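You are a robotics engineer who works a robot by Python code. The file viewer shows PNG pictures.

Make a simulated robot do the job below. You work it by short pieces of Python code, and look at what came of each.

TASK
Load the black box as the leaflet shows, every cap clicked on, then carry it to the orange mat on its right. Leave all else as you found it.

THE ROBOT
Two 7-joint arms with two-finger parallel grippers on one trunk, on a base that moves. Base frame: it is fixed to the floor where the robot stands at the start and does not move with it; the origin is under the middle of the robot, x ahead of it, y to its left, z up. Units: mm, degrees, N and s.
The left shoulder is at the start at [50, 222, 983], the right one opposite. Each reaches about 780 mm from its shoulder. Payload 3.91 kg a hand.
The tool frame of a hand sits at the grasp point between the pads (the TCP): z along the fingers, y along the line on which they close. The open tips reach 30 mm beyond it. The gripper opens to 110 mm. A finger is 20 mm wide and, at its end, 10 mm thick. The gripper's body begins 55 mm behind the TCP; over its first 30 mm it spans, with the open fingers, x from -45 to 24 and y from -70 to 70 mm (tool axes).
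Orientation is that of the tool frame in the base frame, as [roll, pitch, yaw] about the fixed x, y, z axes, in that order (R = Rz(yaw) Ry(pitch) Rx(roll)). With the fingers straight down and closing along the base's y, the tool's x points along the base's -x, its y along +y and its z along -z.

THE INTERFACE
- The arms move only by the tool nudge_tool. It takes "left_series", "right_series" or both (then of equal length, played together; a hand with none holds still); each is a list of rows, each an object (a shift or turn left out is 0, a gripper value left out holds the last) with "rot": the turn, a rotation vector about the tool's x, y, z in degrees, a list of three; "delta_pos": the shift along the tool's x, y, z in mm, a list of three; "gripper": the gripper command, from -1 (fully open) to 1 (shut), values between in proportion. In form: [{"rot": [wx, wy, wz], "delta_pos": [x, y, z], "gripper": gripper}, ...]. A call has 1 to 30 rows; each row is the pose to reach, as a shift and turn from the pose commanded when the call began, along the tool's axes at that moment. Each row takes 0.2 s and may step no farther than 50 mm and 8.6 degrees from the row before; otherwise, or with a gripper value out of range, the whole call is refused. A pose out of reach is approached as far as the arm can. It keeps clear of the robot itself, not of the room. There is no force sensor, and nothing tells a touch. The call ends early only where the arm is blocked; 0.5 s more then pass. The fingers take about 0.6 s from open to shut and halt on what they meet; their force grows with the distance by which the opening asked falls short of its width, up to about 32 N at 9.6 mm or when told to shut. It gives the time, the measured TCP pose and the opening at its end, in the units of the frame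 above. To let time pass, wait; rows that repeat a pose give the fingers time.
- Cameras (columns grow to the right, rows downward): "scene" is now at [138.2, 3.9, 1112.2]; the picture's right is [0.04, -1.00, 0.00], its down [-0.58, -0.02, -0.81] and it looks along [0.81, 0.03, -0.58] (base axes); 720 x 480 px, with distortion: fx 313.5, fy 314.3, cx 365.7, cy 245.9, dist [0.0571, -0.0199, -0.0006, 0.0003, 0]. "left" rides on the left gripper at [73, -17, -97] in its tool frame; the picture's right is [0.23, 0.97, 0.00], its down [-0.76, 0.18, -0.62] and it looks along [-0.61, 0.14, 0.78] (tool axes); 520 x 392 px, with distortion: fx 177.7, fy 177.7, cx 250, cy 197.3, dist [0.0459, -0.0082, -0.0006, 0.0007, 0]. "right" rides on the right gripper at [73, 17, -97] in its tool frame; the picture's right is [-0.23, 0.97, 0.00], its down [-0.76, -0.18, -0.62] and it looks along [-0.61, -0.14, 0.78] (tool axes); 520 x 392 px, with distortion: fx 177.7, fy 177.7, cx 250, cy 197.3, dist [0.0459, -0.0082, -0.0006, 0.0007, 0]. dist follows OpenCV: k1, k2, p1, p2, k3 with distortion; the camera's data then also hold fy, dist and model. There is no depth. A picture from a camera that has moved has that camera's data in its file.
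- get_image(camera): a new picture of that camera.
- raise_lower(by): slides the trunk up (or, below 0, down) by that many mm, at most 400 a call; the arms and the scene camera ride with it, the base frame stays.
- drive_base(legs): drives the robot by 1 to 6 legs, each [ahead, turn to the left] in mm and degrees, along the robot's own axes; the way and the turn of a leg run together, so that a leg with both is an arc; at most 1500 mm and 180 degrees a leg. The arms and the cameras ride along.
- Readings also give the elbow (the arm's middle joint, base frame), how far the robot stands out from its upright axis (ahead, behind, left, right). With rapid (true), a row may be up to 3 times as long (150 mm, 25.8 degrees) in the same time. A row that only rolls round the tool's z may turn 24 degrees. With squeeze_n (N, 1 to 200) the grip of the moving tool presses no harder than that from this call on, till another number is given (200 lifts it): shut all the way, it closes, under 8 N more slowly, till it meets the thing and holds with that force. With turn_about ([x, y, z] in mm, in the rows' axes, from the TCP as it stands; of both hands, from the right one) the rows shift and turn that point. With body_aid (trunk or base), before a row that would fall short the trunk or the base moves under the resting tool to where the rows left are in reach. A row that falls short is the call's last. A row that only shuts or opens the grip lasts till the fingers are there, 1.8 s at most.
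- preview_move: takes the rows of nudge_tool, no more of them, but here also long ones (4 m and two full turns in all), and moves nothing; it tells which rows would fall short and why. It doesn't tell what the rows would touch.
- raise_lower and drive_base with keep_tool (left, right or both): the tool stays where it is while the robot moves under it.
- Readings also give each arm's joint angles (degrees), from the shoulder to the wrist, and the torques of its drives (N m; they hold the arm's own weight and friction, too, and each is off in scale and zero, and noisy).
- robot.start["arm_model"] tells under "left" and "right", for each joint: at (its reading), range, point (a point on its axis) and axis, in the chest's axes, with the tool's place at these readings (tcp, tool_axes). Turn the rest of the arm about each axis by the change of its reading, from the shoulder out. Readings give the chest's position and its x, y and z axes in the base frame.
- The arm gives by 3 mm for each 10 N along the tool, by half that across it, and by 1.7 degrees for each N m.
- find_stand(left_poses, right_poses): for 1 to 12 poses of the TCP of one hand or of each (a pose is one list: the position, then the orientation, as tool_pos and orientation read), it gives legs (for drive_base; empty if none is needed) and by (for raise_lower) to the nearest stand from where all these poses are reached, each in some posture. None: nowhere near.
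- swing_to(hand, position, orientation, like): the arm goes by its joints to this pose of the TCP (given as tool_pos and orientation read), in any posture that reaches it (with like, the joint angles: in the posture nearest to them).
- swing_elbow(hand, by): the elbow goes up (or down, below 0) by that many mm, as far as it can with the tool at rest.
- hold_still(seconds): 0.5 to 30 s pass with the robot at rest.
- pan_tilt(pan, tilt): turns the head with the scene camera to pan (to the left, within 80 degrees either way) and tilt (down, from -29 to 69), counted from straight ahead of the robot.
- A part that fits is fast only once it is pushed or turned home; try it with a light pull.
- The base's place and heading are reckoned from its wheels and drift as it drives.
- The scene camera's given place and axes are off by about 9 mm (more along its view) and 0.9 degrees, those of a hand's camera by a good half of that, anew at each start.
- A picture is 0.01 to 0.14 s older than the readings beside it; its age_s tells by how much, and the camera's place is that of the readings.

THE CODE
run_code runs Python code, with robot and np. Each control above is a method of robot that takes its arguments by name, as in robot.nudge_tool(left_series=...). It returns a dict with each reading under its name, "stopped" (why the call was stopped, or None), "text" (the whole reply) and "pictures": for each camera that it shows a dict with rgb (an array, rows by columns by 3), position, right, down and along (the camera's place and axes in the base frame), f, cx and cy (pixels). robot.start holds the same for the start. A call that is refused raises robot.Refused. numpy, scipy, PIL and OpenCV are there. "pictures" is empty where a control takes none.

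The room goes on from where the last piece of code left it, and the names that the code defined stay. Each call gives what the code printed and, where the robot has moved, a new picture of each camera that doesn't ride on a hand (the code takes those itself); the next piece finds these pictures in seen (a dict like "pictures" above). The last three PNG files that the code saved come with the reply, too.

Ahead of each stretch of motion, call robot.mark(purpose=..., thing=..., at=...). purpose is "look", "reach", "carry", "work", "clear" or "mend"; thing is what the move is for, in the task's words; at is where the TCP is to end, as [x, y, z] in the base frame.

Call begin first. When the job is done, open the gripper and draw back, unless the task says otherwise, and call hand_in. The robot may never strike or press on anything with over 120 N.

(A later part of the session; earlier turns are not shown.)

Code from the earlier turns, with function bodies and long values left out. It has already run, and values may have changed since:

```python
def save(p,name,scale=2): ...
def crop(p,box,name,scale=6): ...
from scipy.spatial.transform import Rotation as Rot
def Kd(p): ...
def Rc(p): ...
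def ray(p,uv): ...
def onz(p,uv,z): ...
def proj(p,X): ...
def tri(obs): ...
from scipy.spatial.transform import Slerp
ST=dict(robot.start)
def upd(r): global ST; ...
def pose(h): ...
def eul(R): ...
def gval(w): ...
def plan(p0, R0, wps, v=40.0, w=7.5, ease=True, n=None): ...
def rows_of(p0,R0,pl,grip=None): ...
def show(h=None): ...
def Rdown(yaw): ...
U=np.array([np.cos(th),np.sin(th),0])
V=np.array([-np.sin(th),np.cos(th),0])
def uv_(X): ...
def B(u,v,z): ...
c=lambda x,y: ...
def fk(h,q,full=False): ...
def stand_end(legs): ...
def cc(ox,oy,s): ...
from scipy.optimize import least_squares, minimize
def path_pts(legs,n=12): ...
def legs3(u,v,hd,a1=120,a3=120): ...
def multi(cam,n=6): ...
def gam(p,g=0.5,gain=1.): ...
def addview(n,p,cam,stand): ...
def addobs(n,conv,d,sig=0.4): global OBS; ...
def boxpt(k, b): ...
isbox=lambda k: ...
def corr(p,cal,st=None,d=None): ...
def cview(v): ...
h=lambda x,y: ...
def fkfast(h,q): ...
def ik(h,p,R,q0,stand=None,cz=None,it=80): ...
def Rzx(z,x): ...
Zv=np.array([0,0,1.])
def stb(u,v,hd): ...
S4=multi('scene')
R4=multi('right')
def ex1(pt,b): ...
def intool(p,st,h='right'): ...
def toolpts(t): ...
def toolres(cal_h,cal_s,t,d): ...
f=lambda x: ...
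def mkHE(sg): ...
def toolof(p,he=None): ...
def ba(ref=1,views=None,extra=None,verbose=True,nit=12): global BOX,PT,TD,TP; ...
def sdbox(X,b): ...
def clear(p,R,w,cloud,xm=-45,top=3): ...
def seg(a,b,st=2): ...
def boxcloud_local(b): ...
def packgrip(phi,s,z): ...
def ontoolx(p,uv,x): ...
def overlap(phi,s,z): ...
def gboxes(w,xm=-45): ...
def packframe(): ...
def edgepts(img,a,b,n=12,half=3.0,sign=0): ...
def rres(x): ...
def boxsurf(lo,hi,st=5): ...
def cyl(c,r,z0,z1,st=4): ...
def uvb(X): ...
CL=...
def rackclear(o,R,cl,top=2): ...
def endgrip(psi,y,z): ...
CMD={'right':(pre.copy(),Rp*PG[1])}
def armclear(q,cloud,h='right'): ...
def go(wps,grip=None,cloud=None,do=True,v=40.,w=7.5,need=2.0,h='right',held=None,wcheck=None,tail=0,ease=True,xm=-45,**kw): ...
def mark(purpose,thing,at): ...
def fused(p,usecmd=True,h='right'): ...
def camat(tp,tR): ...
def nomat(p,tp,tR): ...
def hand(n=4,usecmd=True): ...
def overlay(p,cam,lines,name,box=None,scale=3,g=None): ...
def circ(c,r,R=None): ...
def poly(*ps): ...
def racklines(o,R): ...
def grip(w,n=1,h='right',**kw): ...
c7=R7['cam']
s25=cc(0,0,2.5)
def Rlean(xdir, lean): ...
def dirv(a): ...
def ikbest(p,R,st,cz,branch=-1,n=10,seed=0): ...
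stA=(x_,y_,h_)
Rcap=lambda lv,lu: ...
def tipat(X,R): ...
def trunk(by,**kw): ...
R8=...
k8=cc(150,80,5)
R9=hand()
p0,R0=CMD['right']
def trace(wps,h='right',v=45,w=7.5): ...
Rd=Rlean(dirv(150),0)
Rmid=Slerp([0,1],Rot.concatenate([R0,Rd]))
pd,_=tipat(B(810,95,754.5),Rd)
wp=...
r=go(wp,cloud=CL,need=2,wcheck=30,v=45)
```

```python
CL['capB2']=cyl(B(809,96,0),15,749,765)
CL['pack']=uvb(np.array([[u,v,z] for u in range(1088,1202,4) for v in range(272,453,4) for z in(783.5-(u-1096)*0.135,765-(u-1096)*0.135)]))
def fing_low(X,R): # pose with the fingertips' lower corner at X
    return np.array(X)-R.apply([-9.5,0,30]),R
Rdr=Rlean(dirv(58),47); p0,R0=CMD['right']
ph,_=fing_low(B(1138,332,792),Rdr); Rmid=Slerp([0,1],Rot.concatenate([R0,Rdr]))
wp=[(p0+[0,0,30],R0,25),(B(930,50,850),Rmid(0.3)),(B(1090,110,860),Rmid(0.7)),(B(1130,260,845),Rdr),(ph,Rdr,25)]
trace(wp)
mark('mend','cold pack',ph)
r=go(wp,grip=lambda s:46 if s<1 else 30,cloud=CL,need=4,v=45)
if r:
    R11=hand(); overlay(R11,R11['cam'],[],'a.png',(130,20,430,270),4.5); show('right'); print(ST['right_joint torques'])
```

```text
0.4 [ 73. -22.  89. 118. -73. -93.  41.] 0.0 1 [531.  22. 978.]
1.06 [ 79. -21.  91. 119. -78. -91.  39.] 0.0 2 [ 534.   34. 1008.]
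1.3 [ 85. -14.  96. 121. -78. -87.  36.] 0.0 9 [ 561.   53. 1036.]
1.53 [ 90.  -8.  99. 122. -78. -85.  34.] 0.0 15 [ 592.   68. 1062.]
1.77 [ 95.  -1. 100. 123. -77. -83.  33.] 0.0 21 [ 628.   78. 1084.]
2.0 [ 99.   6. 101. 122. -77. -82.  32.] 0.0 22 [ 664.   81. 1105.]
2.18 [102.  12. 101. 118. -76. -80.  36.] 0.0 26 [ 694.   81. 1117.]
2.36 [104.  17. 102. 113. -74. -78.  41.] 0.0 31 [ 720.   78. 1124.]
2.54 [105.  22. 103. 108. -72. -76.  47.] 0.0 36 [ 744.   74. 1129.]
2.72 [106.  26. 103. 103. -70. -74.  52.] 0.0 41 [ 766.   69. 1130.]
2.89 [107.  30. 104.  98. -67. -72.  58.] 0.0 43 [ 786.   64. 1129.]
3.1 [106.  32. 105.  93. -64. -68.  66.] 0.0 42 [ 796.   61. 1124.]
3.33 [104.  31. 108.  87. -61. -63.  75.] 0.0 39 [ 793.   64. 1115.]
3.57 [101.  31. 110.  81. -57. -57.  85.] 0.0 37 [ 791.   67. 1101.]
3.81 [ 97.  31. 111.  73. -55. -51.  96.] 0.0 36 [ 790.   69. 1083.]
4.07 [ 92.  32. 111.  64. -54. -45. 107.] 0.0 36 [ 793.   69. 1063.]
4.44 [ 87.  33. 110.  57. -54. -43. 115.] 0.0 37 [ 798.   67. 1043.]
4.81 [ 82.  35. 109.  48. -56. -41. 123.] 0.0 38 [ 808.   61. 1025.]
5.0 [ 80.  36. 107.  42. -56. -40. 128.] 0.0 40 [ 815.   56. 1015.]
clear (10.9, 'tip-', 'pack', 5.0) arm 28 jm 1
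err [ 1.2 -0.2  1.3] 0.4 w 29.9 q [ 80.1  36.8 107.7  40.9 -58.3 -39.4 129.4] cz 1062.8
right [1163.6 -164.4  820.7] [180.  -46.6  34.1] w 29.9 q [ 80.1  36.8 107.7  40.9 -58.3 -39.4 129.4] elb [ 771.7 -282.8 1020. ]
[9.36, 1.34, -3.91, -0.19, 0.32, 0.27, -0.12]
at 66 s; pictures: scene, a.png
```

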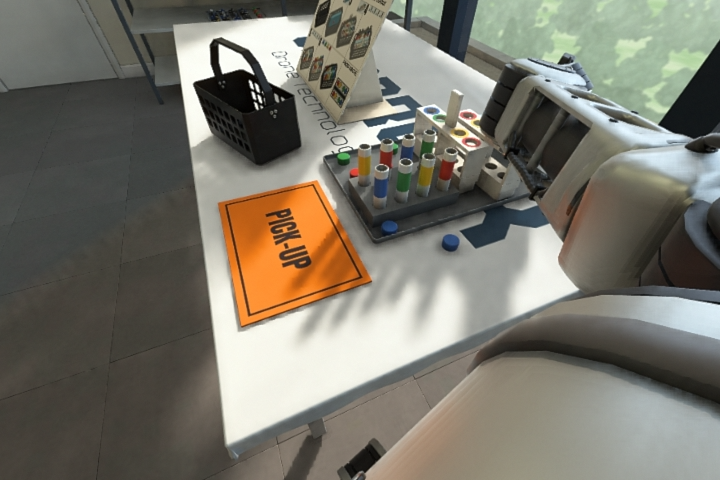

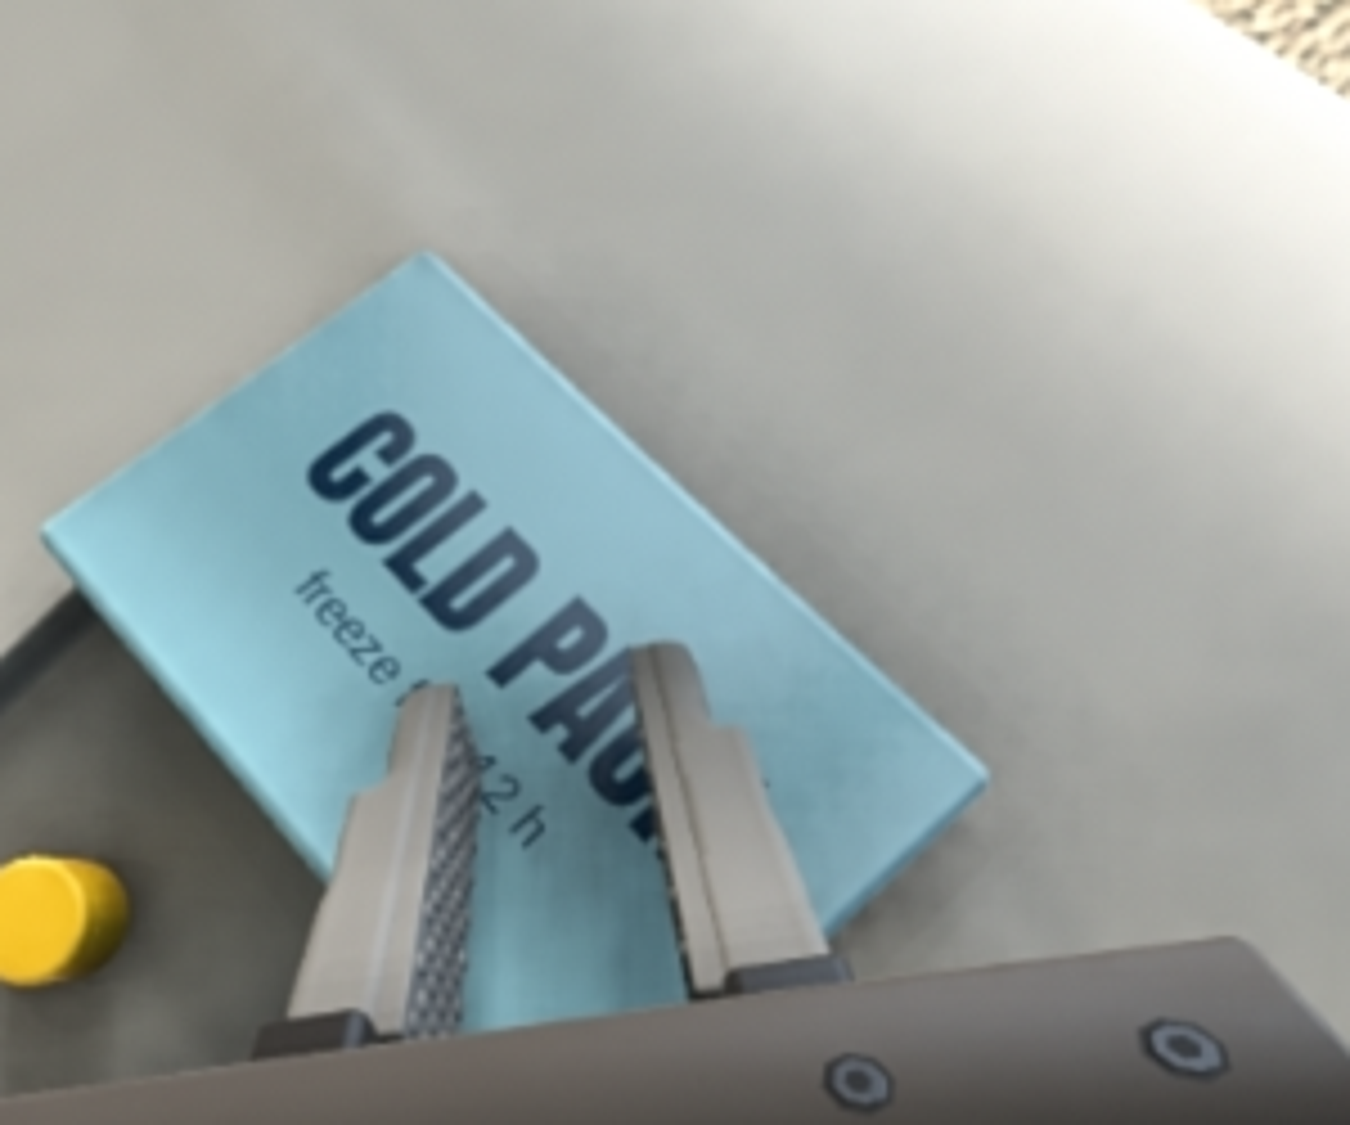

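```python
k11=cc(130,20,4.5); A_=cc(235,60,8)
# flat pack frame: x towards its top edge, y towards its left end, z up; origin in the middle of the upper face
def fitflat(ob,x0,extra=None):
    def f(x):
        R=Rot.from_rotvec(x[3:]); r=[proj(p,R.apply(X)+x[:3])[0]-uv for p,uv,X in ob]
        return np.r_[np.ravel(r),extra(x[:3],R) if extra else []]
    s=least_squares(f,x0); return s.x[:3],Rot.from_rotvec(s.x[3:]),s.fun
a_,b_=55.3,88.8
FLp,NLp,FRp,NRp=[a_,b_,-1],[-a_,b_,-1],[a_,-b_,-1],[-a_,-b_,-1]
ob=[(R11['cam'],k11(425,250),FLp),(R11['cam'],k11(40,532),NLp),(R11['cam'],k11(990,778),FRp),(cview('R5'),A_(655,101),FLp),(cview('R5'),A_(114,170),NLp),(cview('R5'),A_(243,1002),NRp),(c7,s25(848,283),NRp),(c7,s25(1130,242),FRp),(R8['cam'],k8(752,363),NRp),(R9['cam'],k8(848,513),NRp)]
oP,RPk,e=fitflat(ob,np.r_[B(1145,362,776),0,0,-.41]); print(uv_(oP),eul(RPk),e)
print('far bottom',uv_(oP+RPk.apply([54,0,-20])),'near top',uv_(oP+RPk.apply([-56,0,0])))
r4=cview('R4'); lum=R4['rgbf'].mean(2)
ep=edgepts(lum,(150,16),(395,28),8,4); print(np.array([uv_(onz(r4,q,749.1)) for q in ep])[:,:2].T)
s4=cview('S4'); ep=edgepts(S4['rgbf'].mean(2),(262,455),(462,362),8,4); print(np.array([uv_(onz(s4,q,749.1)) for q in ep])[:,:2].T)
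crop(S4,(230,340,480,480),'a.png',5)
```

```text
[1141.9  362.6  779.9] [ -0.4   8.6 -22.4] [-0.9  0.4 -0.2  0.1  0.8  1.1 -1.2 -0.3 -0.3 -0.4 -1.  -0.2  9.6 -1.6  1.6  2.   0.5 -3.3 -0.1 -4. ]
far bottom [1192.2  363.7  752. ] near top [1086.5  361.3  788.3]
[[942.2 870.8 798.  723.8 648.9 573.5 498.6 423.1]
 [-62.4 -65.  -66.9 -69.1 -71.9 -74.3 -77.6 -79.2]]
[[423.8 463.  504.6 548.9 595.7 645.7 698.6 754.7]
 [-80.7 -79.1 -77.8 -76.7 -74.4 -73.2 -71.7 -69.6]]
at 66 s; pictures: a.png
```

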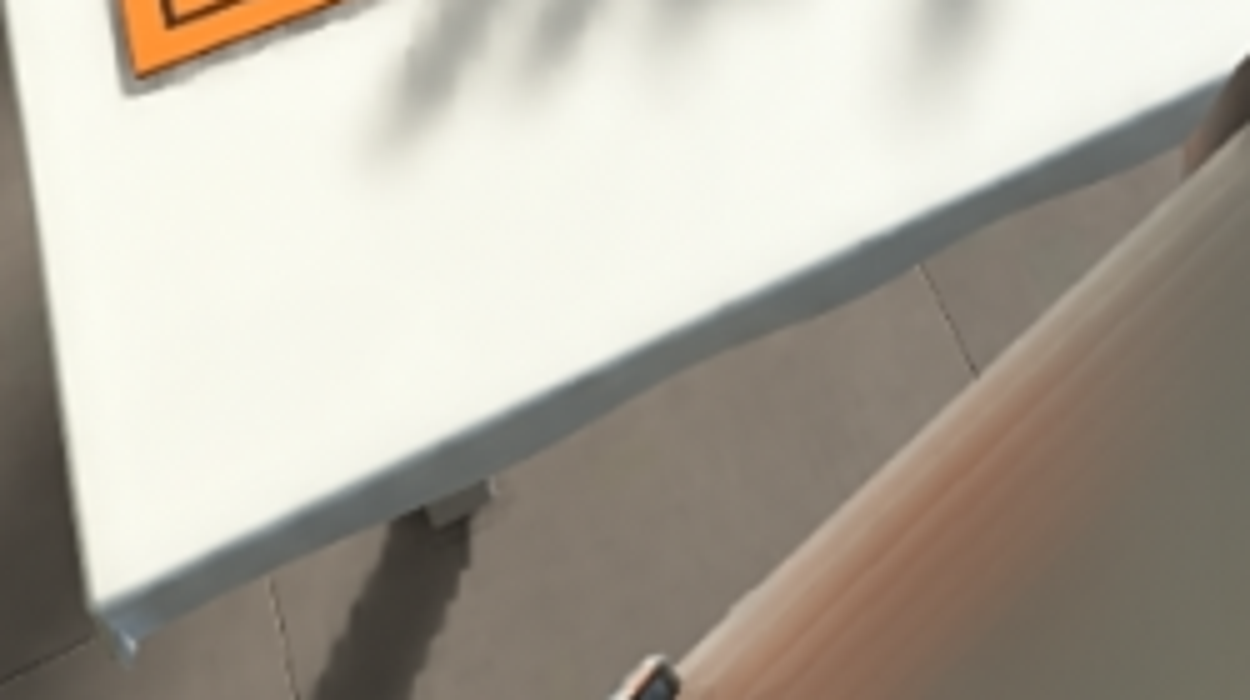

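```python
ob2=[o for i,o in enumerate(ob) if i!=6]
oP,RPk,e=fitflat(ob2,np.r_[oP,RPk.as_rotvec()],lambda o,R:[2*((o+R.apply([54,s*80,-20]))[2]-749.1) for s in(1,-1)]); print(uv_(oP),eul(RPk),e)
nP=RPk.apply([0,0,1])
def rolled(R,n):
    # roll about the tool's z so that the closing axis lies in the plane with normal n
    z=R.apply([0,0,1]); y=np.cross(n,z); y/=np.linalg.norm(y); y*=np.sign(y@R.apply([0,1,0])); return Rzx(z,np.cross(y,z))
def force(tq,tq0,q):
    _,_,pts,ax=fkfast('right',q); X=fkfast('right',q)[0]; J=np.cross(ax,(X-pts)/1000.)
    F=-np.linalg.lstsq(J[:6],(np.array(tq)-np.array(tq0))[:6],rcond=None)[0]; return uv_(np.array(ST['chest axes']).T@F)
tq0=ST['right_joint torques']
Rr1=rolled(Rdr,nP); Xc=B(1138,332,0); Xc[2]=oP[2]-((Xc-oP)[:2]@nP[:2])/nP[2]; print('surface',Xc[2])
mark('mend','cold pack',fing_low(Xc,Rr1)[0])
r=go([(fing_low(Xc+[0,0,3],Rr1)[0],Rr1,10),(fing_low(Xc-[0,0,3],Rr1)[0],Rr1,4)],ease=False)
print(ST['right_joint torques'],force(ST['right_joint torques'],tq0,ST['right_joint angles']))
R12=hand(2,False); print(toolof(R12)[0]-CMD['right'][0]); overlay(R12,R12['cam'],[],'a.png',(130,20,430,270),4.5)
```

```text
[1143.6  363.3  778.5] [ -0.1  10.1 -21.7] [-0.7  1.1  0.1 -0.9  0.2 -1.3 -1.3  0.1  0.3 -0.9  1.  -0.5  1.1  2.7  0.5 -0.4 -0.4 -0.8  0.1  0.7]
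surface 779.7546364972526
err [ 1.8 -2.5  6.8] 0.9 w 29.9 q [ 79.1  37.4 110.6  40.1 -57.6 -37.  137.5] cz 1061.3
[4.93, -1.43, -0.47, 0.0, -0.33, -0.92, 0.05] [ 1.8 -0.8 12.8]
[ 1.5 -2.4  8. ]
at 67 s; pictures: scene, a.png
```

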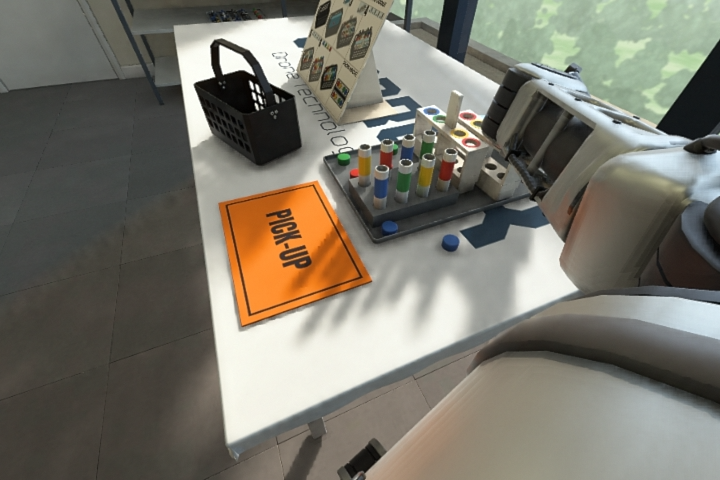

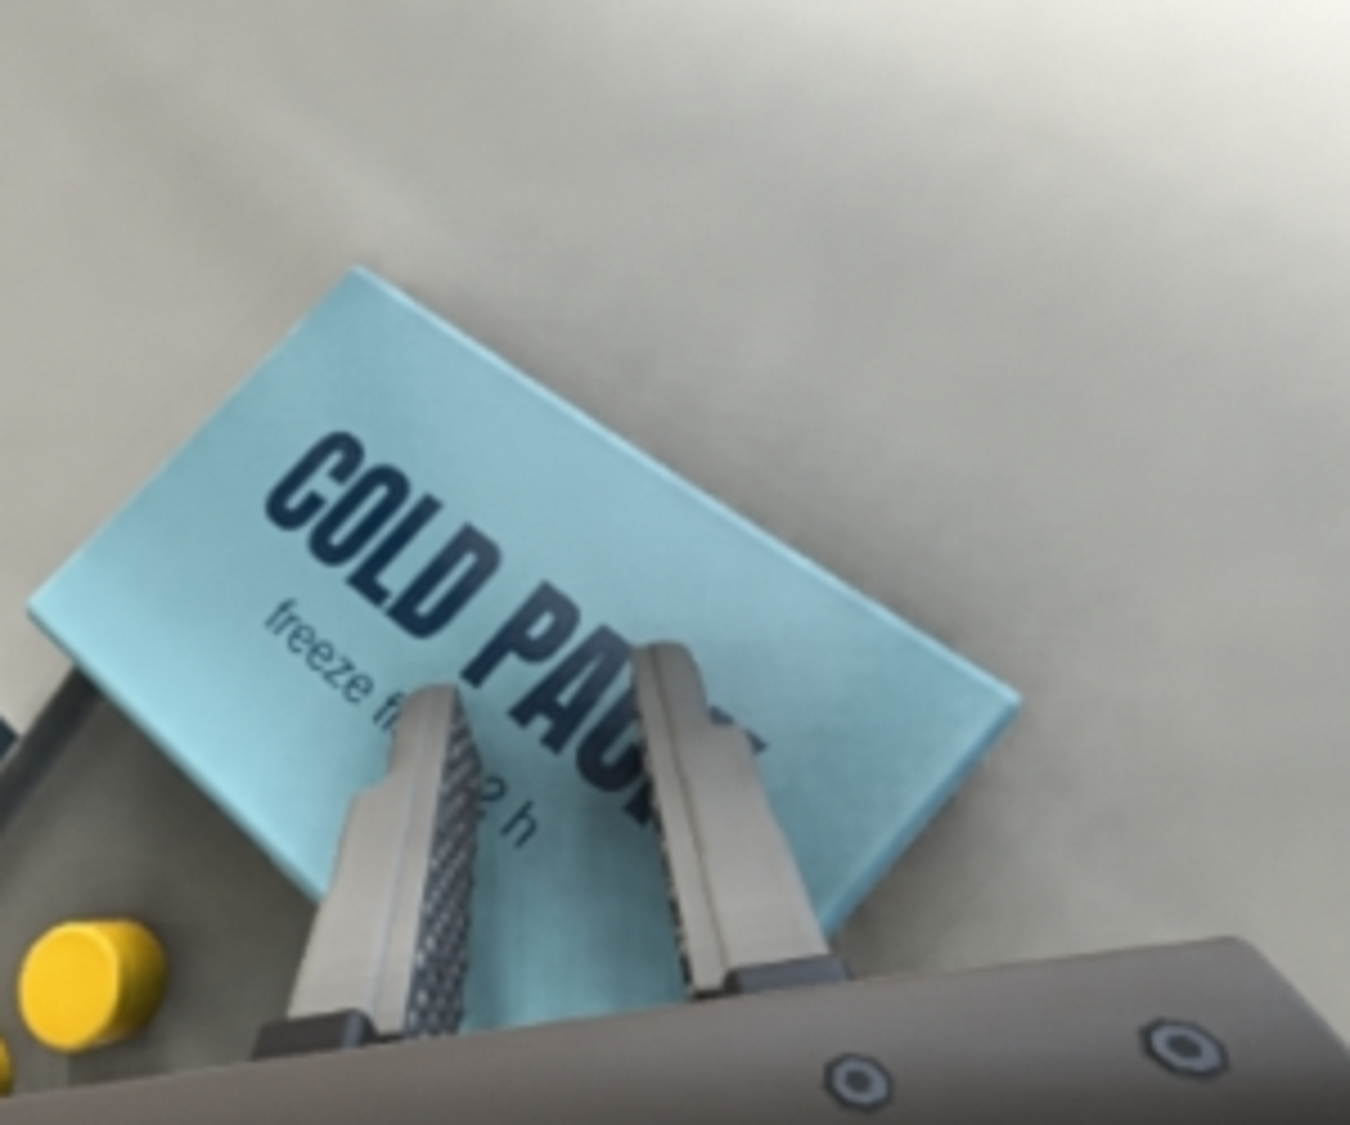

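```python
p0,R0=CMD['right']; pt_=p0+36*U-62*V-[0,0,1]
mark('mend','cold pack',pt_)
r=go([(pt_,R0)],v=12)
print(ST['right_joint torques'],force(ST['right_joint torques'],tq0,ST['right_joint angles']))
R13=hand(2,False); print(toolof(R13)[0]-CMD['right'][0]); overlay(R13,R13['cam'],[],'a.png',None,2.5)
```

```text
err [ 1.6 -0.6  3.2] 0.4 w 29.9 q [ 79.9  39.8 112.1  50.4 -48.5 -44.6 122.4] cz 1061.8
[6.47, 1.35, -3.16, -0.46, -0.21, -0.26, -0.12] [-4.6 -3.3  8.9]
[ 0.8 -1.4  2.6]
at 68 s; pictures: scene, a.png
```

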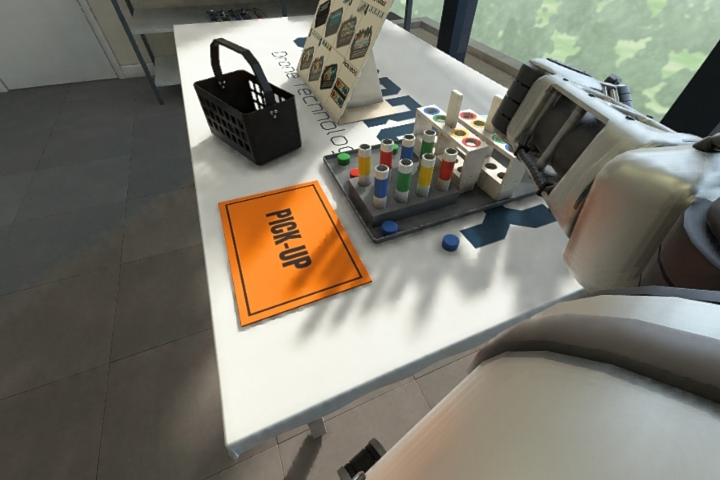

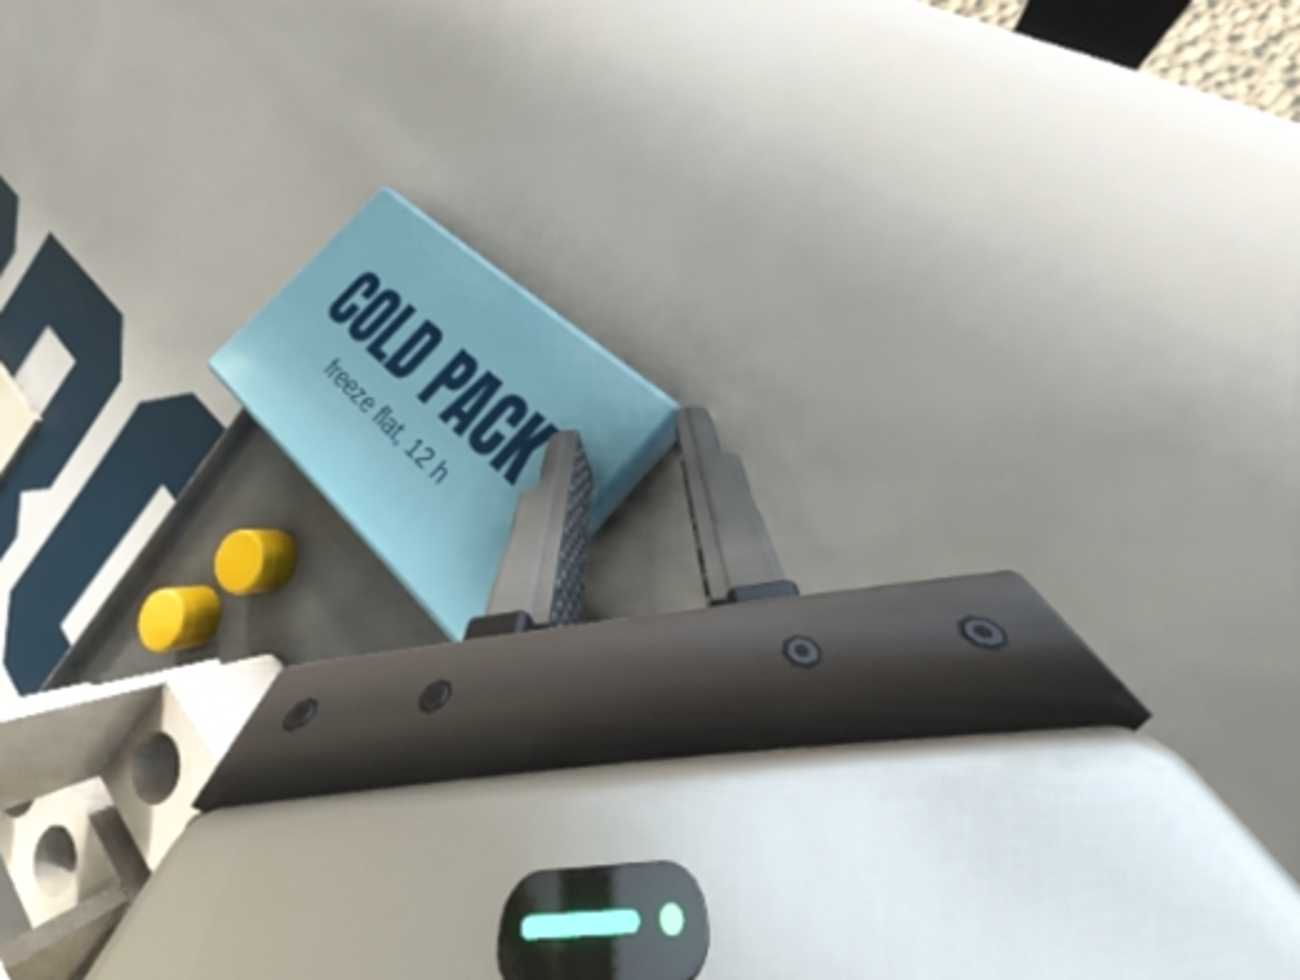

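```python
def Rflat(a,p,roll=0):
    z=dirv(a)*np.cos(np.radians(p))-Zv*np.sin(np.radians(p)); return Rzx(z,dirv(a-90))*Rot.from_euler('z',roll,degrees=True)
for cz in(1062,1160):
  for a in(75,82,90):
    R=Rflat(a,12); P_=tipat(B(1094,288,812),R)
    print(cz,a,ikbest(*P_,stA,cz,-1),ikbest(*P_,stA,cz,1))
def swivel(p,R,q0,st=None,cz=None):
    # all postures for one pose, walking along the null space
    out=[]
    q,e,m,el=ik('right',p,R,q0,st,cz)
    for sg in(1,-1):
        qq=q.copy(); prev=None
        for i in range(14):
            X,A,pts,ax=fkfast('right',qq); J=np.vstack([np.cross(ax,X-pts).T/200,ax.T]); n=np.linalg.svd(J)[2][-1]
            n=n*(sg*np.sign(n[2]) if prev is None else np.sign(n@prev)); prev=n
            qq,e,m,el=ik('right',p,R,qq+15*n,st,cz,it=8)
            if e>0.5: break
            out.append((sg*(i+1),np.round(qq).astype(int).tolist(),round(m),np.round(uv_(el)).astype(int).tolist()))
    return sorted(out)
for x in swivel(*tipat(B(1094,288,812),Rflat(85,12)),[40,30,60,70,10,-60,150]): print(x)
print(ST['right_joint angles'])
```

```text
1062 75 [(48, [-9, 42, 42, 73, 70, -20, -124], [900, -173, 849])] [(55, [-10, 43, 41, 73, -109, 19, 57], [904, -175, 853])]
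1062 82 [(25, [-5, 42, 46, 67, 88, -30, -147], [897, -160, 849])] [(62, [-4, 41, 47, 67, -94, 32, 33], [893, -157, 846])]
1062 90 [(19, [75, 42, 128, 58, -14, -81, 152], [843, 38, 997])] [(56, [11, 38, 62, 58, -103, 54, 18], [869, -107, 844])]
1160 75 [(18, [54, 30, 124, 52, 20, -63, 154], [796, 20, 1002])] [(50, [12, 28, 59, 52, -97, 32, 5], [828, -110, 914])]
1160 82 [(16, [48, 34, 122, 45, 20, -66, 156], [820, 1, 994])] [(43, [23, 30, 78, 45, -113, 51, -5], [826, -70, 933])]
1160 90 [(14, [39, 41, 116, 30, 27, -67, 158], [859, -32, 988])] [(28, [23, 39, 78, 30, -109, 57, -13], [865, -69, 961])]
(-3, [59, 31, 109, 64, 13, -78, 169], 3, [799, 34, 930])
(-2, [66, 33, 116, 64, 4, -79, 162], 10, [806, 44, 957])
(-1, [73, 36, 123, 64, -5, -79, 156], 16, [817, 48, 984])
(1, [86, 44, 135, 64, -23, -76, 143], 12, [848, 42, 1033])
(2, [92, 49, 141, 64, -32, -73, 137], 6, [867, 31, 1053])
(3, [98, 54, 147, 64, -40, -69, 131], 0, [887, 15, 1069])
[79.9, 39.8, 112.1, 50.4, -48.5, -44.6, 122.4]
at 68 s; pictures: none, as the robot has not moved
```

```python
def lowtip(X,R,w): return np.array(X)-R.apply([0,w/2+10,30])
RG1=Rflat(88,11); p0,R0=CMD['right']
CL['pack']=np.array([oP+RPk.apply([x,y,z]) for x in np.linspace(-56,56,29) for y in np.linspace(-89,89,45) for z in(1,-9,-19)])
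rim=np.vstack([seg(a,b,3) for z in(757,765) for a,b in(((1114,160,z),(1112,450,z)),((1114,160,z),(684,147,z)),((684,147,z),(678,440,z)),((678,440,z),(1112,450,z)))]); CL['rim']=uvb(rim)
ppre=lowtip(B(1093,252,761),RG1,100); Rmid=Slerp([0,1],Rot.concatenate([R0,RG1]))
wp=[(p0+[0,0,22]-5*V,R0,22),(B(1135,215,850),Rmid(0.45)),(ppre+[0,0,22]-14*V,RG1),(ppre,RG1,14)]
trace(wp)
mark('mend','cold pack',ppre)
r=go(wp,grip=lambda s:30 if s<=1 else min(100,30+70*(s-1)/1.5),cloud=CL,need=-6,v=40,do=False)
for p,R,s in plan(p0,R0,wp,40,7.5)[1:]: print(round(s,2),clear(p,R,30 if s<=1 else min(100,30+70*(s-1)/1.5),CL,top=2))
```

```text
0.45 [ 80.  39. 109.  53. -47. -47. 123.] 0.0 38 [ 828.   51. 1017.]
1.08 [ 82.  38. 108.  56. -46. -51. 123.] 0.0 39 [ 824.   54. 1025.]
1.28 [ 84.  38. 109.  60. -44. -56. 123.] 0.0 38 [ 826.   54. 1033.]
1.49 [ 86.  39. 110.  63. -42. -60. 124.] 0.0 37 [ 828.   54. 1041.]
1.69 [ 88.  40. 111.  66. -41. -65. 125.] 0.0 36 [ 831.   53. 1049.]
1.9 [ 91.  41. 113.  68. -40. -69. 126.] 0.0 34 [ 835.   51. 1057.]
2.08 [ 93.  42. 115.  70. -40. -72. 127.] 0.0 32 [ 841.   48. 1064.]
2.25 [ 95.  43. 118.  70. -39. -74. 129.] 0.0 29 [ 846.   44. 1069.]
2.42 [ 96.  45. 121.  71. -38. -76. 131.] 0.0 26 [ 852.   41. 1072.]
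2.58 [ 97.  46. 124.  71. -37. -78. 132.] 0.0 23 [ 858.   37. 1075.]
2.75 [ 98.  47. 127.  72. -37. -80. 134.] 0.0 20 [ 863.   33. 1076.]
2.92 [ 98.  49. 131.  72. -35. -82. 136.] 0.0 16 [ 868.   30. 1076.]
3.25 [ 96.  49. 133.  71. -33. -83. 137.] 0.0 14 [ 869.   30. 1069.]
3.75 [ 91.  48. 135.  68. -30. -83. 139.] 0.0 12 [ 864.   33. 1052.]
4.0 [ 87.  46. 134.  67. -26. -83. 141.] 0.0 13 [ 858.   36. 1039.]
clear (6.8, 'rail', 'rim', 4.0) arm 58 jm 11
rows 15 every row is in reach
1.08 [(24.5, 'tip-', 'pack'), (32.9, 'tip+', 'pack')]
1.28 [(31.6, 'tip-', 'pack'), (39.9, 'tip+', 'pack')]
1.49 [(40.3, 'tip-', 'pack'), (46.7, 'tip+', 'pack')]
1.69 [(47.9, 'tip+', 'table'), (50.4, 'tip-', 'pack')]
1.9 [(48.0, 'tip+', 'table'), (56.6, 'tip+', 'rim')]
2.08 [(45.1, 'tip+', 'table'), (47.7, 'tip+', 'rim')]
2.25 [(36.0, 'tip+', 'rim'), (40.0, 'tip+', 'table')]
2.42 [(24.4, 'tip+', 'rim'), (30.4, 'fin+', 'rim')]
2.58 [(16.6, 'tip+', 'rim'), (22.4, 'fin+', 'rim')]
2.75 [(17.7, 'tip+', 'rim'), (21.9, 'fin+', 'rim')]
2.92 [(18.6, 'tip+', 'rim'), (21.0, 'fin+', 'rim')]
3.25 [(16.3, 'tip+', 'rim'), (17.9, 'fin+', 'rim')]
3.75 [(10.6, 'tip+', 'rim'), (11.9, 'fin+', 'rim')]
4.0 [(6.8, 'rail', 'rim'), (10.3, 'tip+', 'rim')]
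at 68 s; pictures: scene
```

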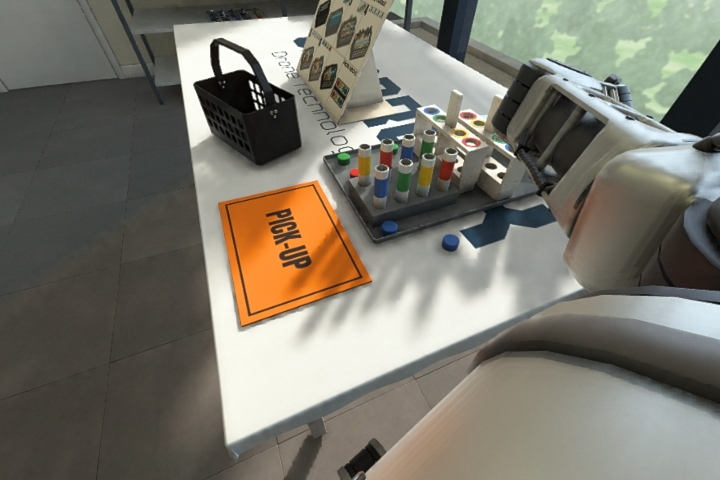

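```python
r=go(wp,grip=lambda s:30 if s<=1 else min(100,30+70*(s-1)/1.5),cloud=CL,need=4,v=40)
R14=hand(6); tq0=ST['right_joint torques']; print(tq0)
def packlines(o,R):
    L_=[poly(*[(sx*56,sy*89,z) for sx,sy in((1,1),(1,-1),(-1,-1),(-1,1),(1,1))]) for z in(0,-20)]; return [R.apply(l)+o for l in L_]
overlay(R14,R14['cam'],[],'a.png',None,2.5,g=(0.7,1.2))
overlay(R14,R14['cam'],packlines(oP,RPk)+[poly(B(1113,200,764.5),B(1113,272,764.5)),poly(B(1113,200,752),B(1113,272,752))],'b.png',(250,60,430,240),7,g=(0.7,1.2))
```

```text
clear (6.8, 'rail', 'rim', 4.0) arm 58 jm 11
err [-0.4 -0.5  0.4] 0.3 w 100.0 q [ 97.2  53.6 141.1  66.7 -39.4 -77.7 133.3] cz 1062.2
[6.19, -2.44, -2.67, -1.89, 0.5, -0.54, -0.07]
at 72 s; pictures: scene, a.png, b.png
```

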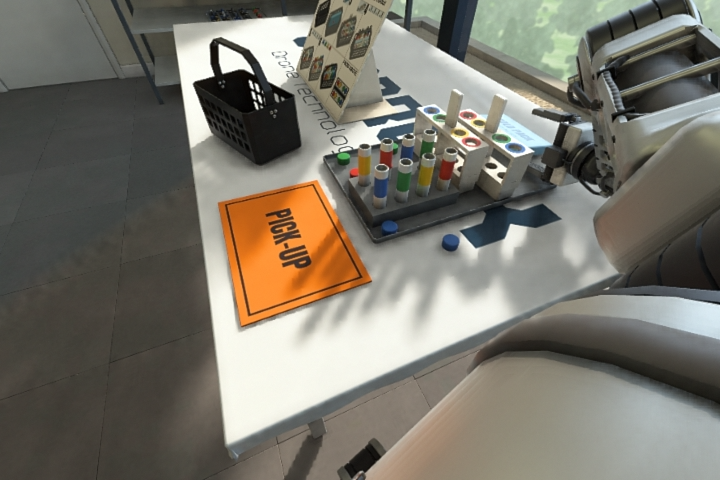

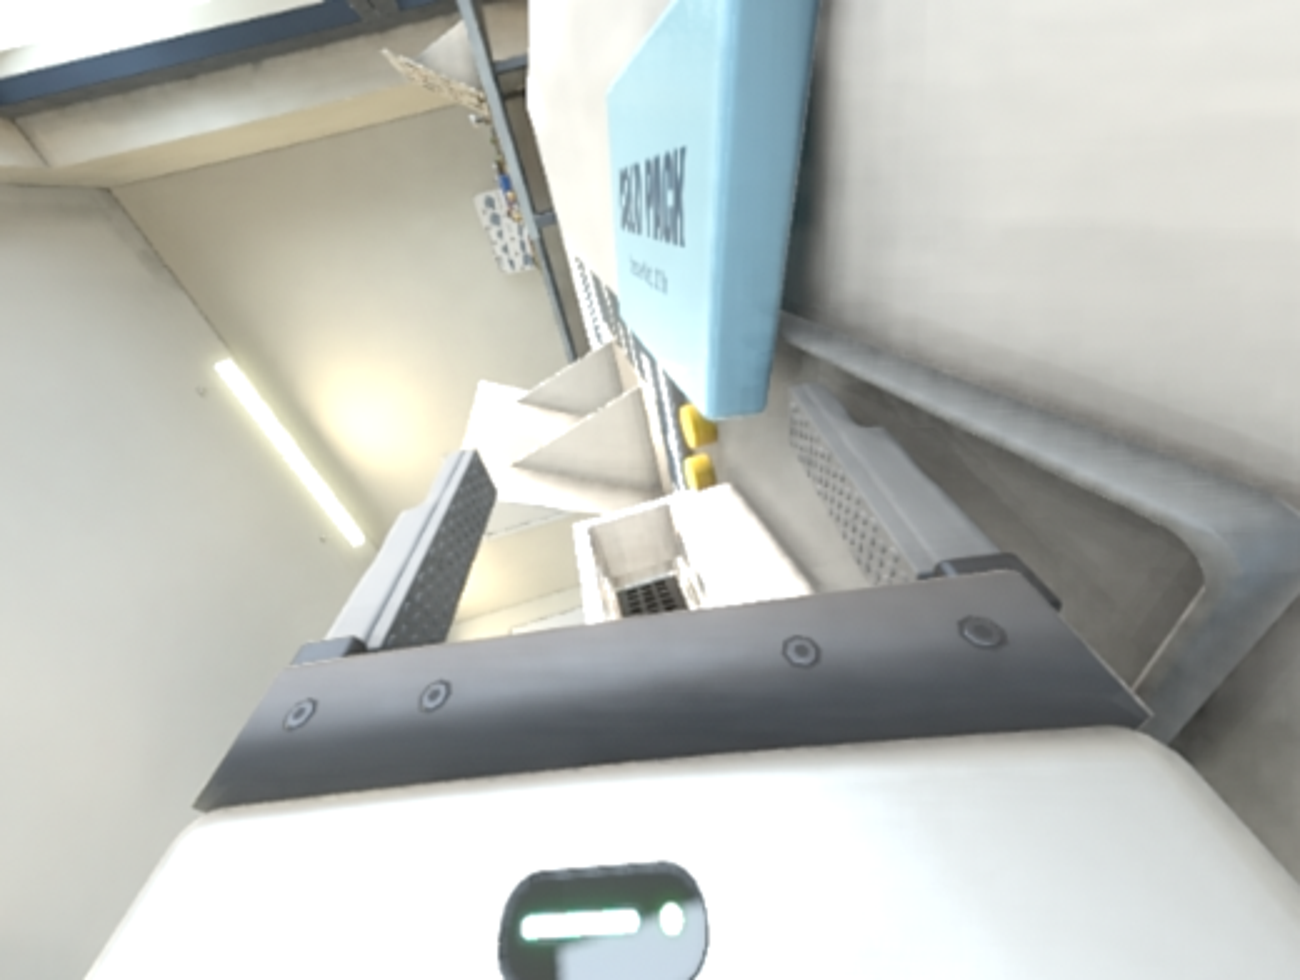

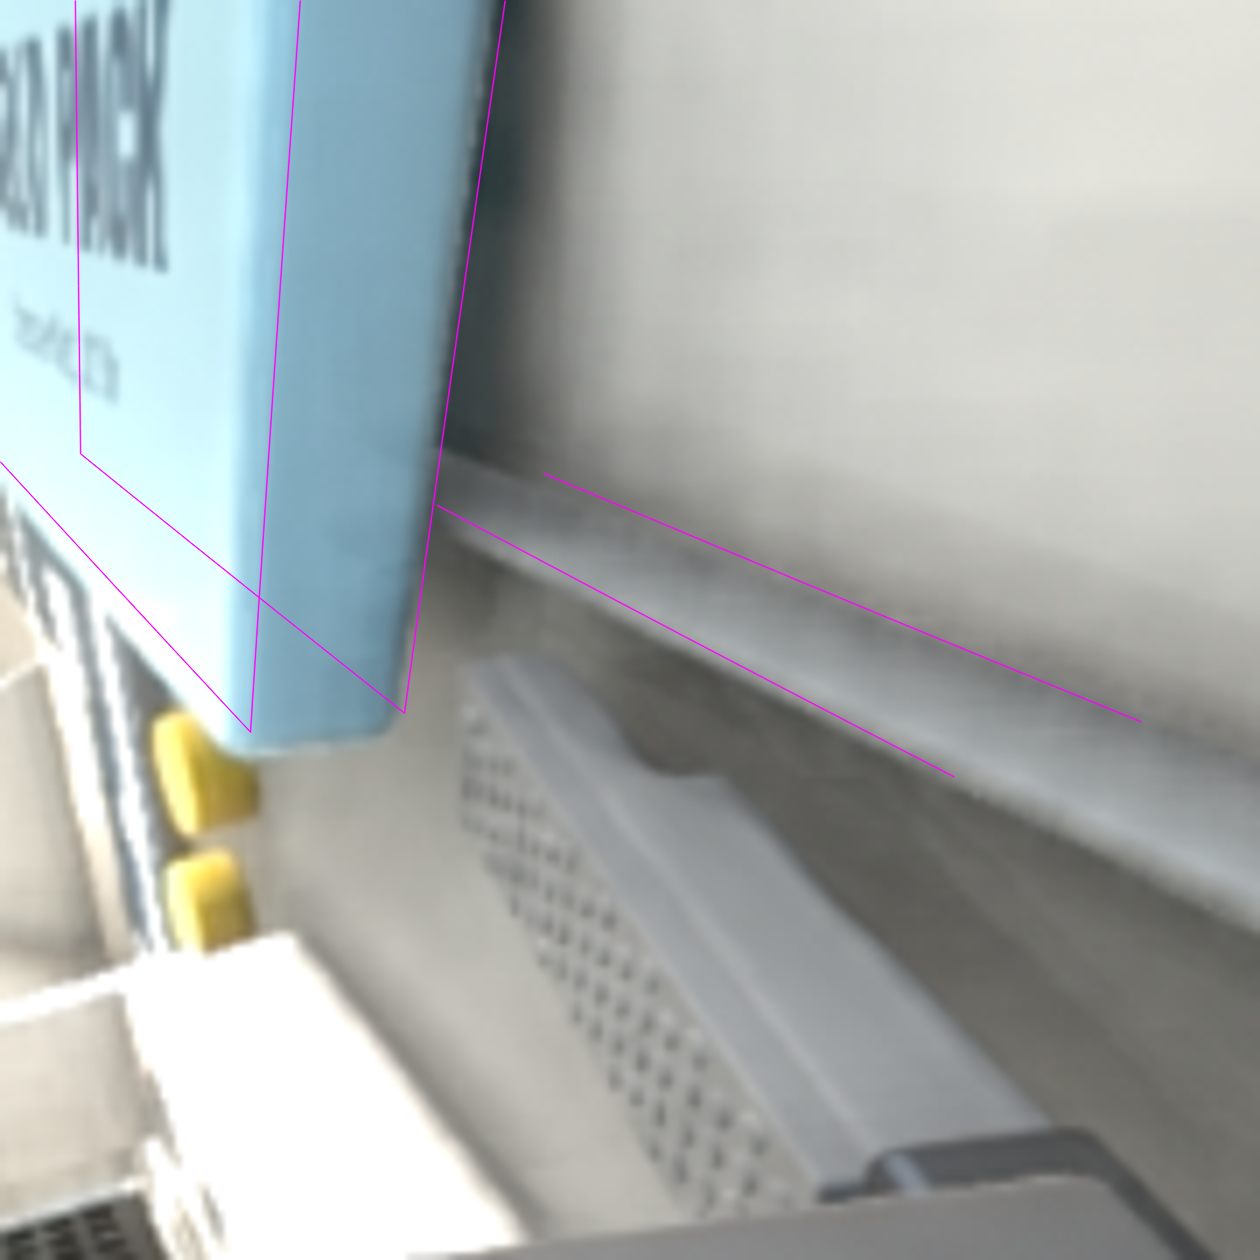

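```python
def onplane(cam,uv,n,d):
    o,v=ray(cam,uv); return o+v*(d-o@n)/(v@n)
k14=cc(250,60,7)
for nm,q in dict(top=(226,745),bot=(400,735),bot2=(432,520),bot3=(500,20),top3=(262,20)).items(): print(nm,uv_(onplane(R14['cam'],k14(*q),V,272.5)))
print('rim top',[uv_(onplane(R14['cam'],k14(*q),U,1112.5)) for q in((450,530),(900,755),(1250,925))])
p1=lowtip(B(1093,263,753.3),RG1,100); p2=lowtip(B(1093,293,753.3),RG1,100)
mark('mend','cold pack',p2)
r=go([(p1,RG1,8),(p2,RG1,10)],ease=False)
print(force(ST['right_joint torques'],tq0,ST['right_joint angles']))
R15=hand(3); overlay(R15,R15['cam'],packlines(oP,RPk),'b.png',(250,60,430,240),7,g=(0.7,1.2))
```

```text
top [1091.   272.5  791.7]
bot [1085.3  272.5  769.4]
bot2 [1111.3  272.5  764.9]
bot3 [1155.4  272.5  758.2]
top3 [1160.5  272.5  780.7]
rim top [array([1112.5,  265.4,  766.3]), array([1112.5,  204.5,  764.4]), array([1112.5,  181.7,  763.6])]
err [-0.4 -1.7  0.8] 0.4 w 99.8 q [ 86.2  48.6 140.4  56.5 -30.  -73.5 141.8] cz 1059.7
[-2.5 -0.1 -1.6]
at 73 s; pictures: scene, b.png
```

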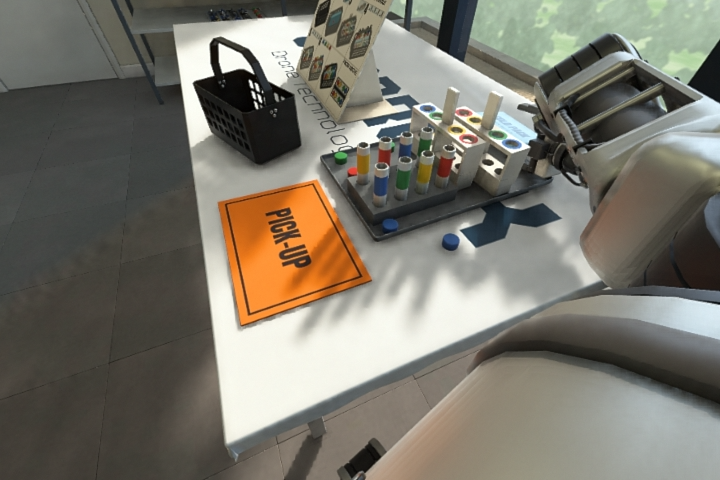

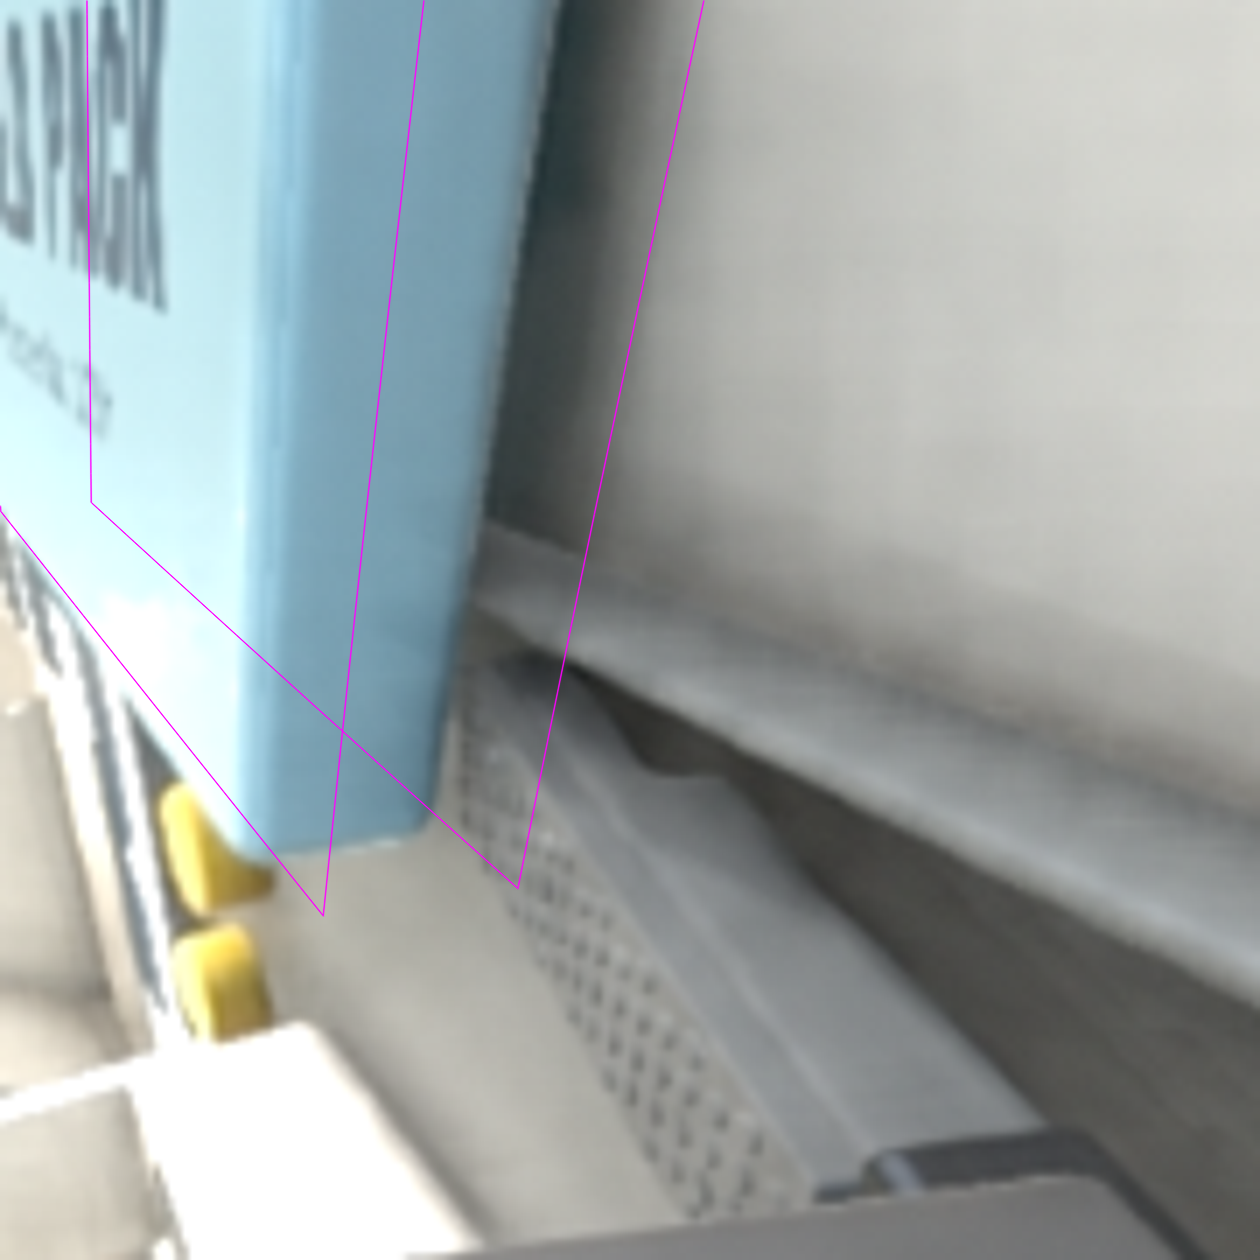

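```python
S6=multi('scene',3); crop(S6,(310,80,570,260),'a.png',5.5)
overlay(R15,R15['cam'],[],'b.png',None,2.5,g=(0.7,1.2))
for z in(769.4,):
    print('corner',uv_(onplane(R15['cam'],k14(430,832),U,1085.3)),uv_(onplane(R15['cam'],k14(238,856),U,1091.)))
print('rim/pack',uv_(onplane(R15['cam'],k14(470,605),U,1112.5)),uv_(onplane(R15['cam'],k14(1250,1005),U,1112.5)))
print('caps',tri([(R14['cam'],k14(175,772)),(R13['cam'],s25(240,562))]),[uv_(onz(R13['cam'],s25(*q),767)) for q in((240,562),(163,622))])
print(uv_(R15['cam']['position']),uv_(R15['T'][0]),uv_(toolof(R15)[0]),uv_(CMD['right'][0]))
```

```text
corner [1085.3  290.   769.2] [1091.   287.9  791.7]
rim/pack [1112.5  285.8  766.9] [1112.5  216.8  761.9]
caps (array([1094.8,  -59.7,  771.6]), [0.5506576802100637, 0.5506576802103459]) [array([1021.7,  392.1,  767. ]), array([970.7, 406.1, 767. ])]
[1165.2  177.1  823. ] [1092.3  274.   818.6] [1091.9  272.6  820. ] [1092.4  275.   817.9]
at 73 s; pictures: a.png, b.png
```

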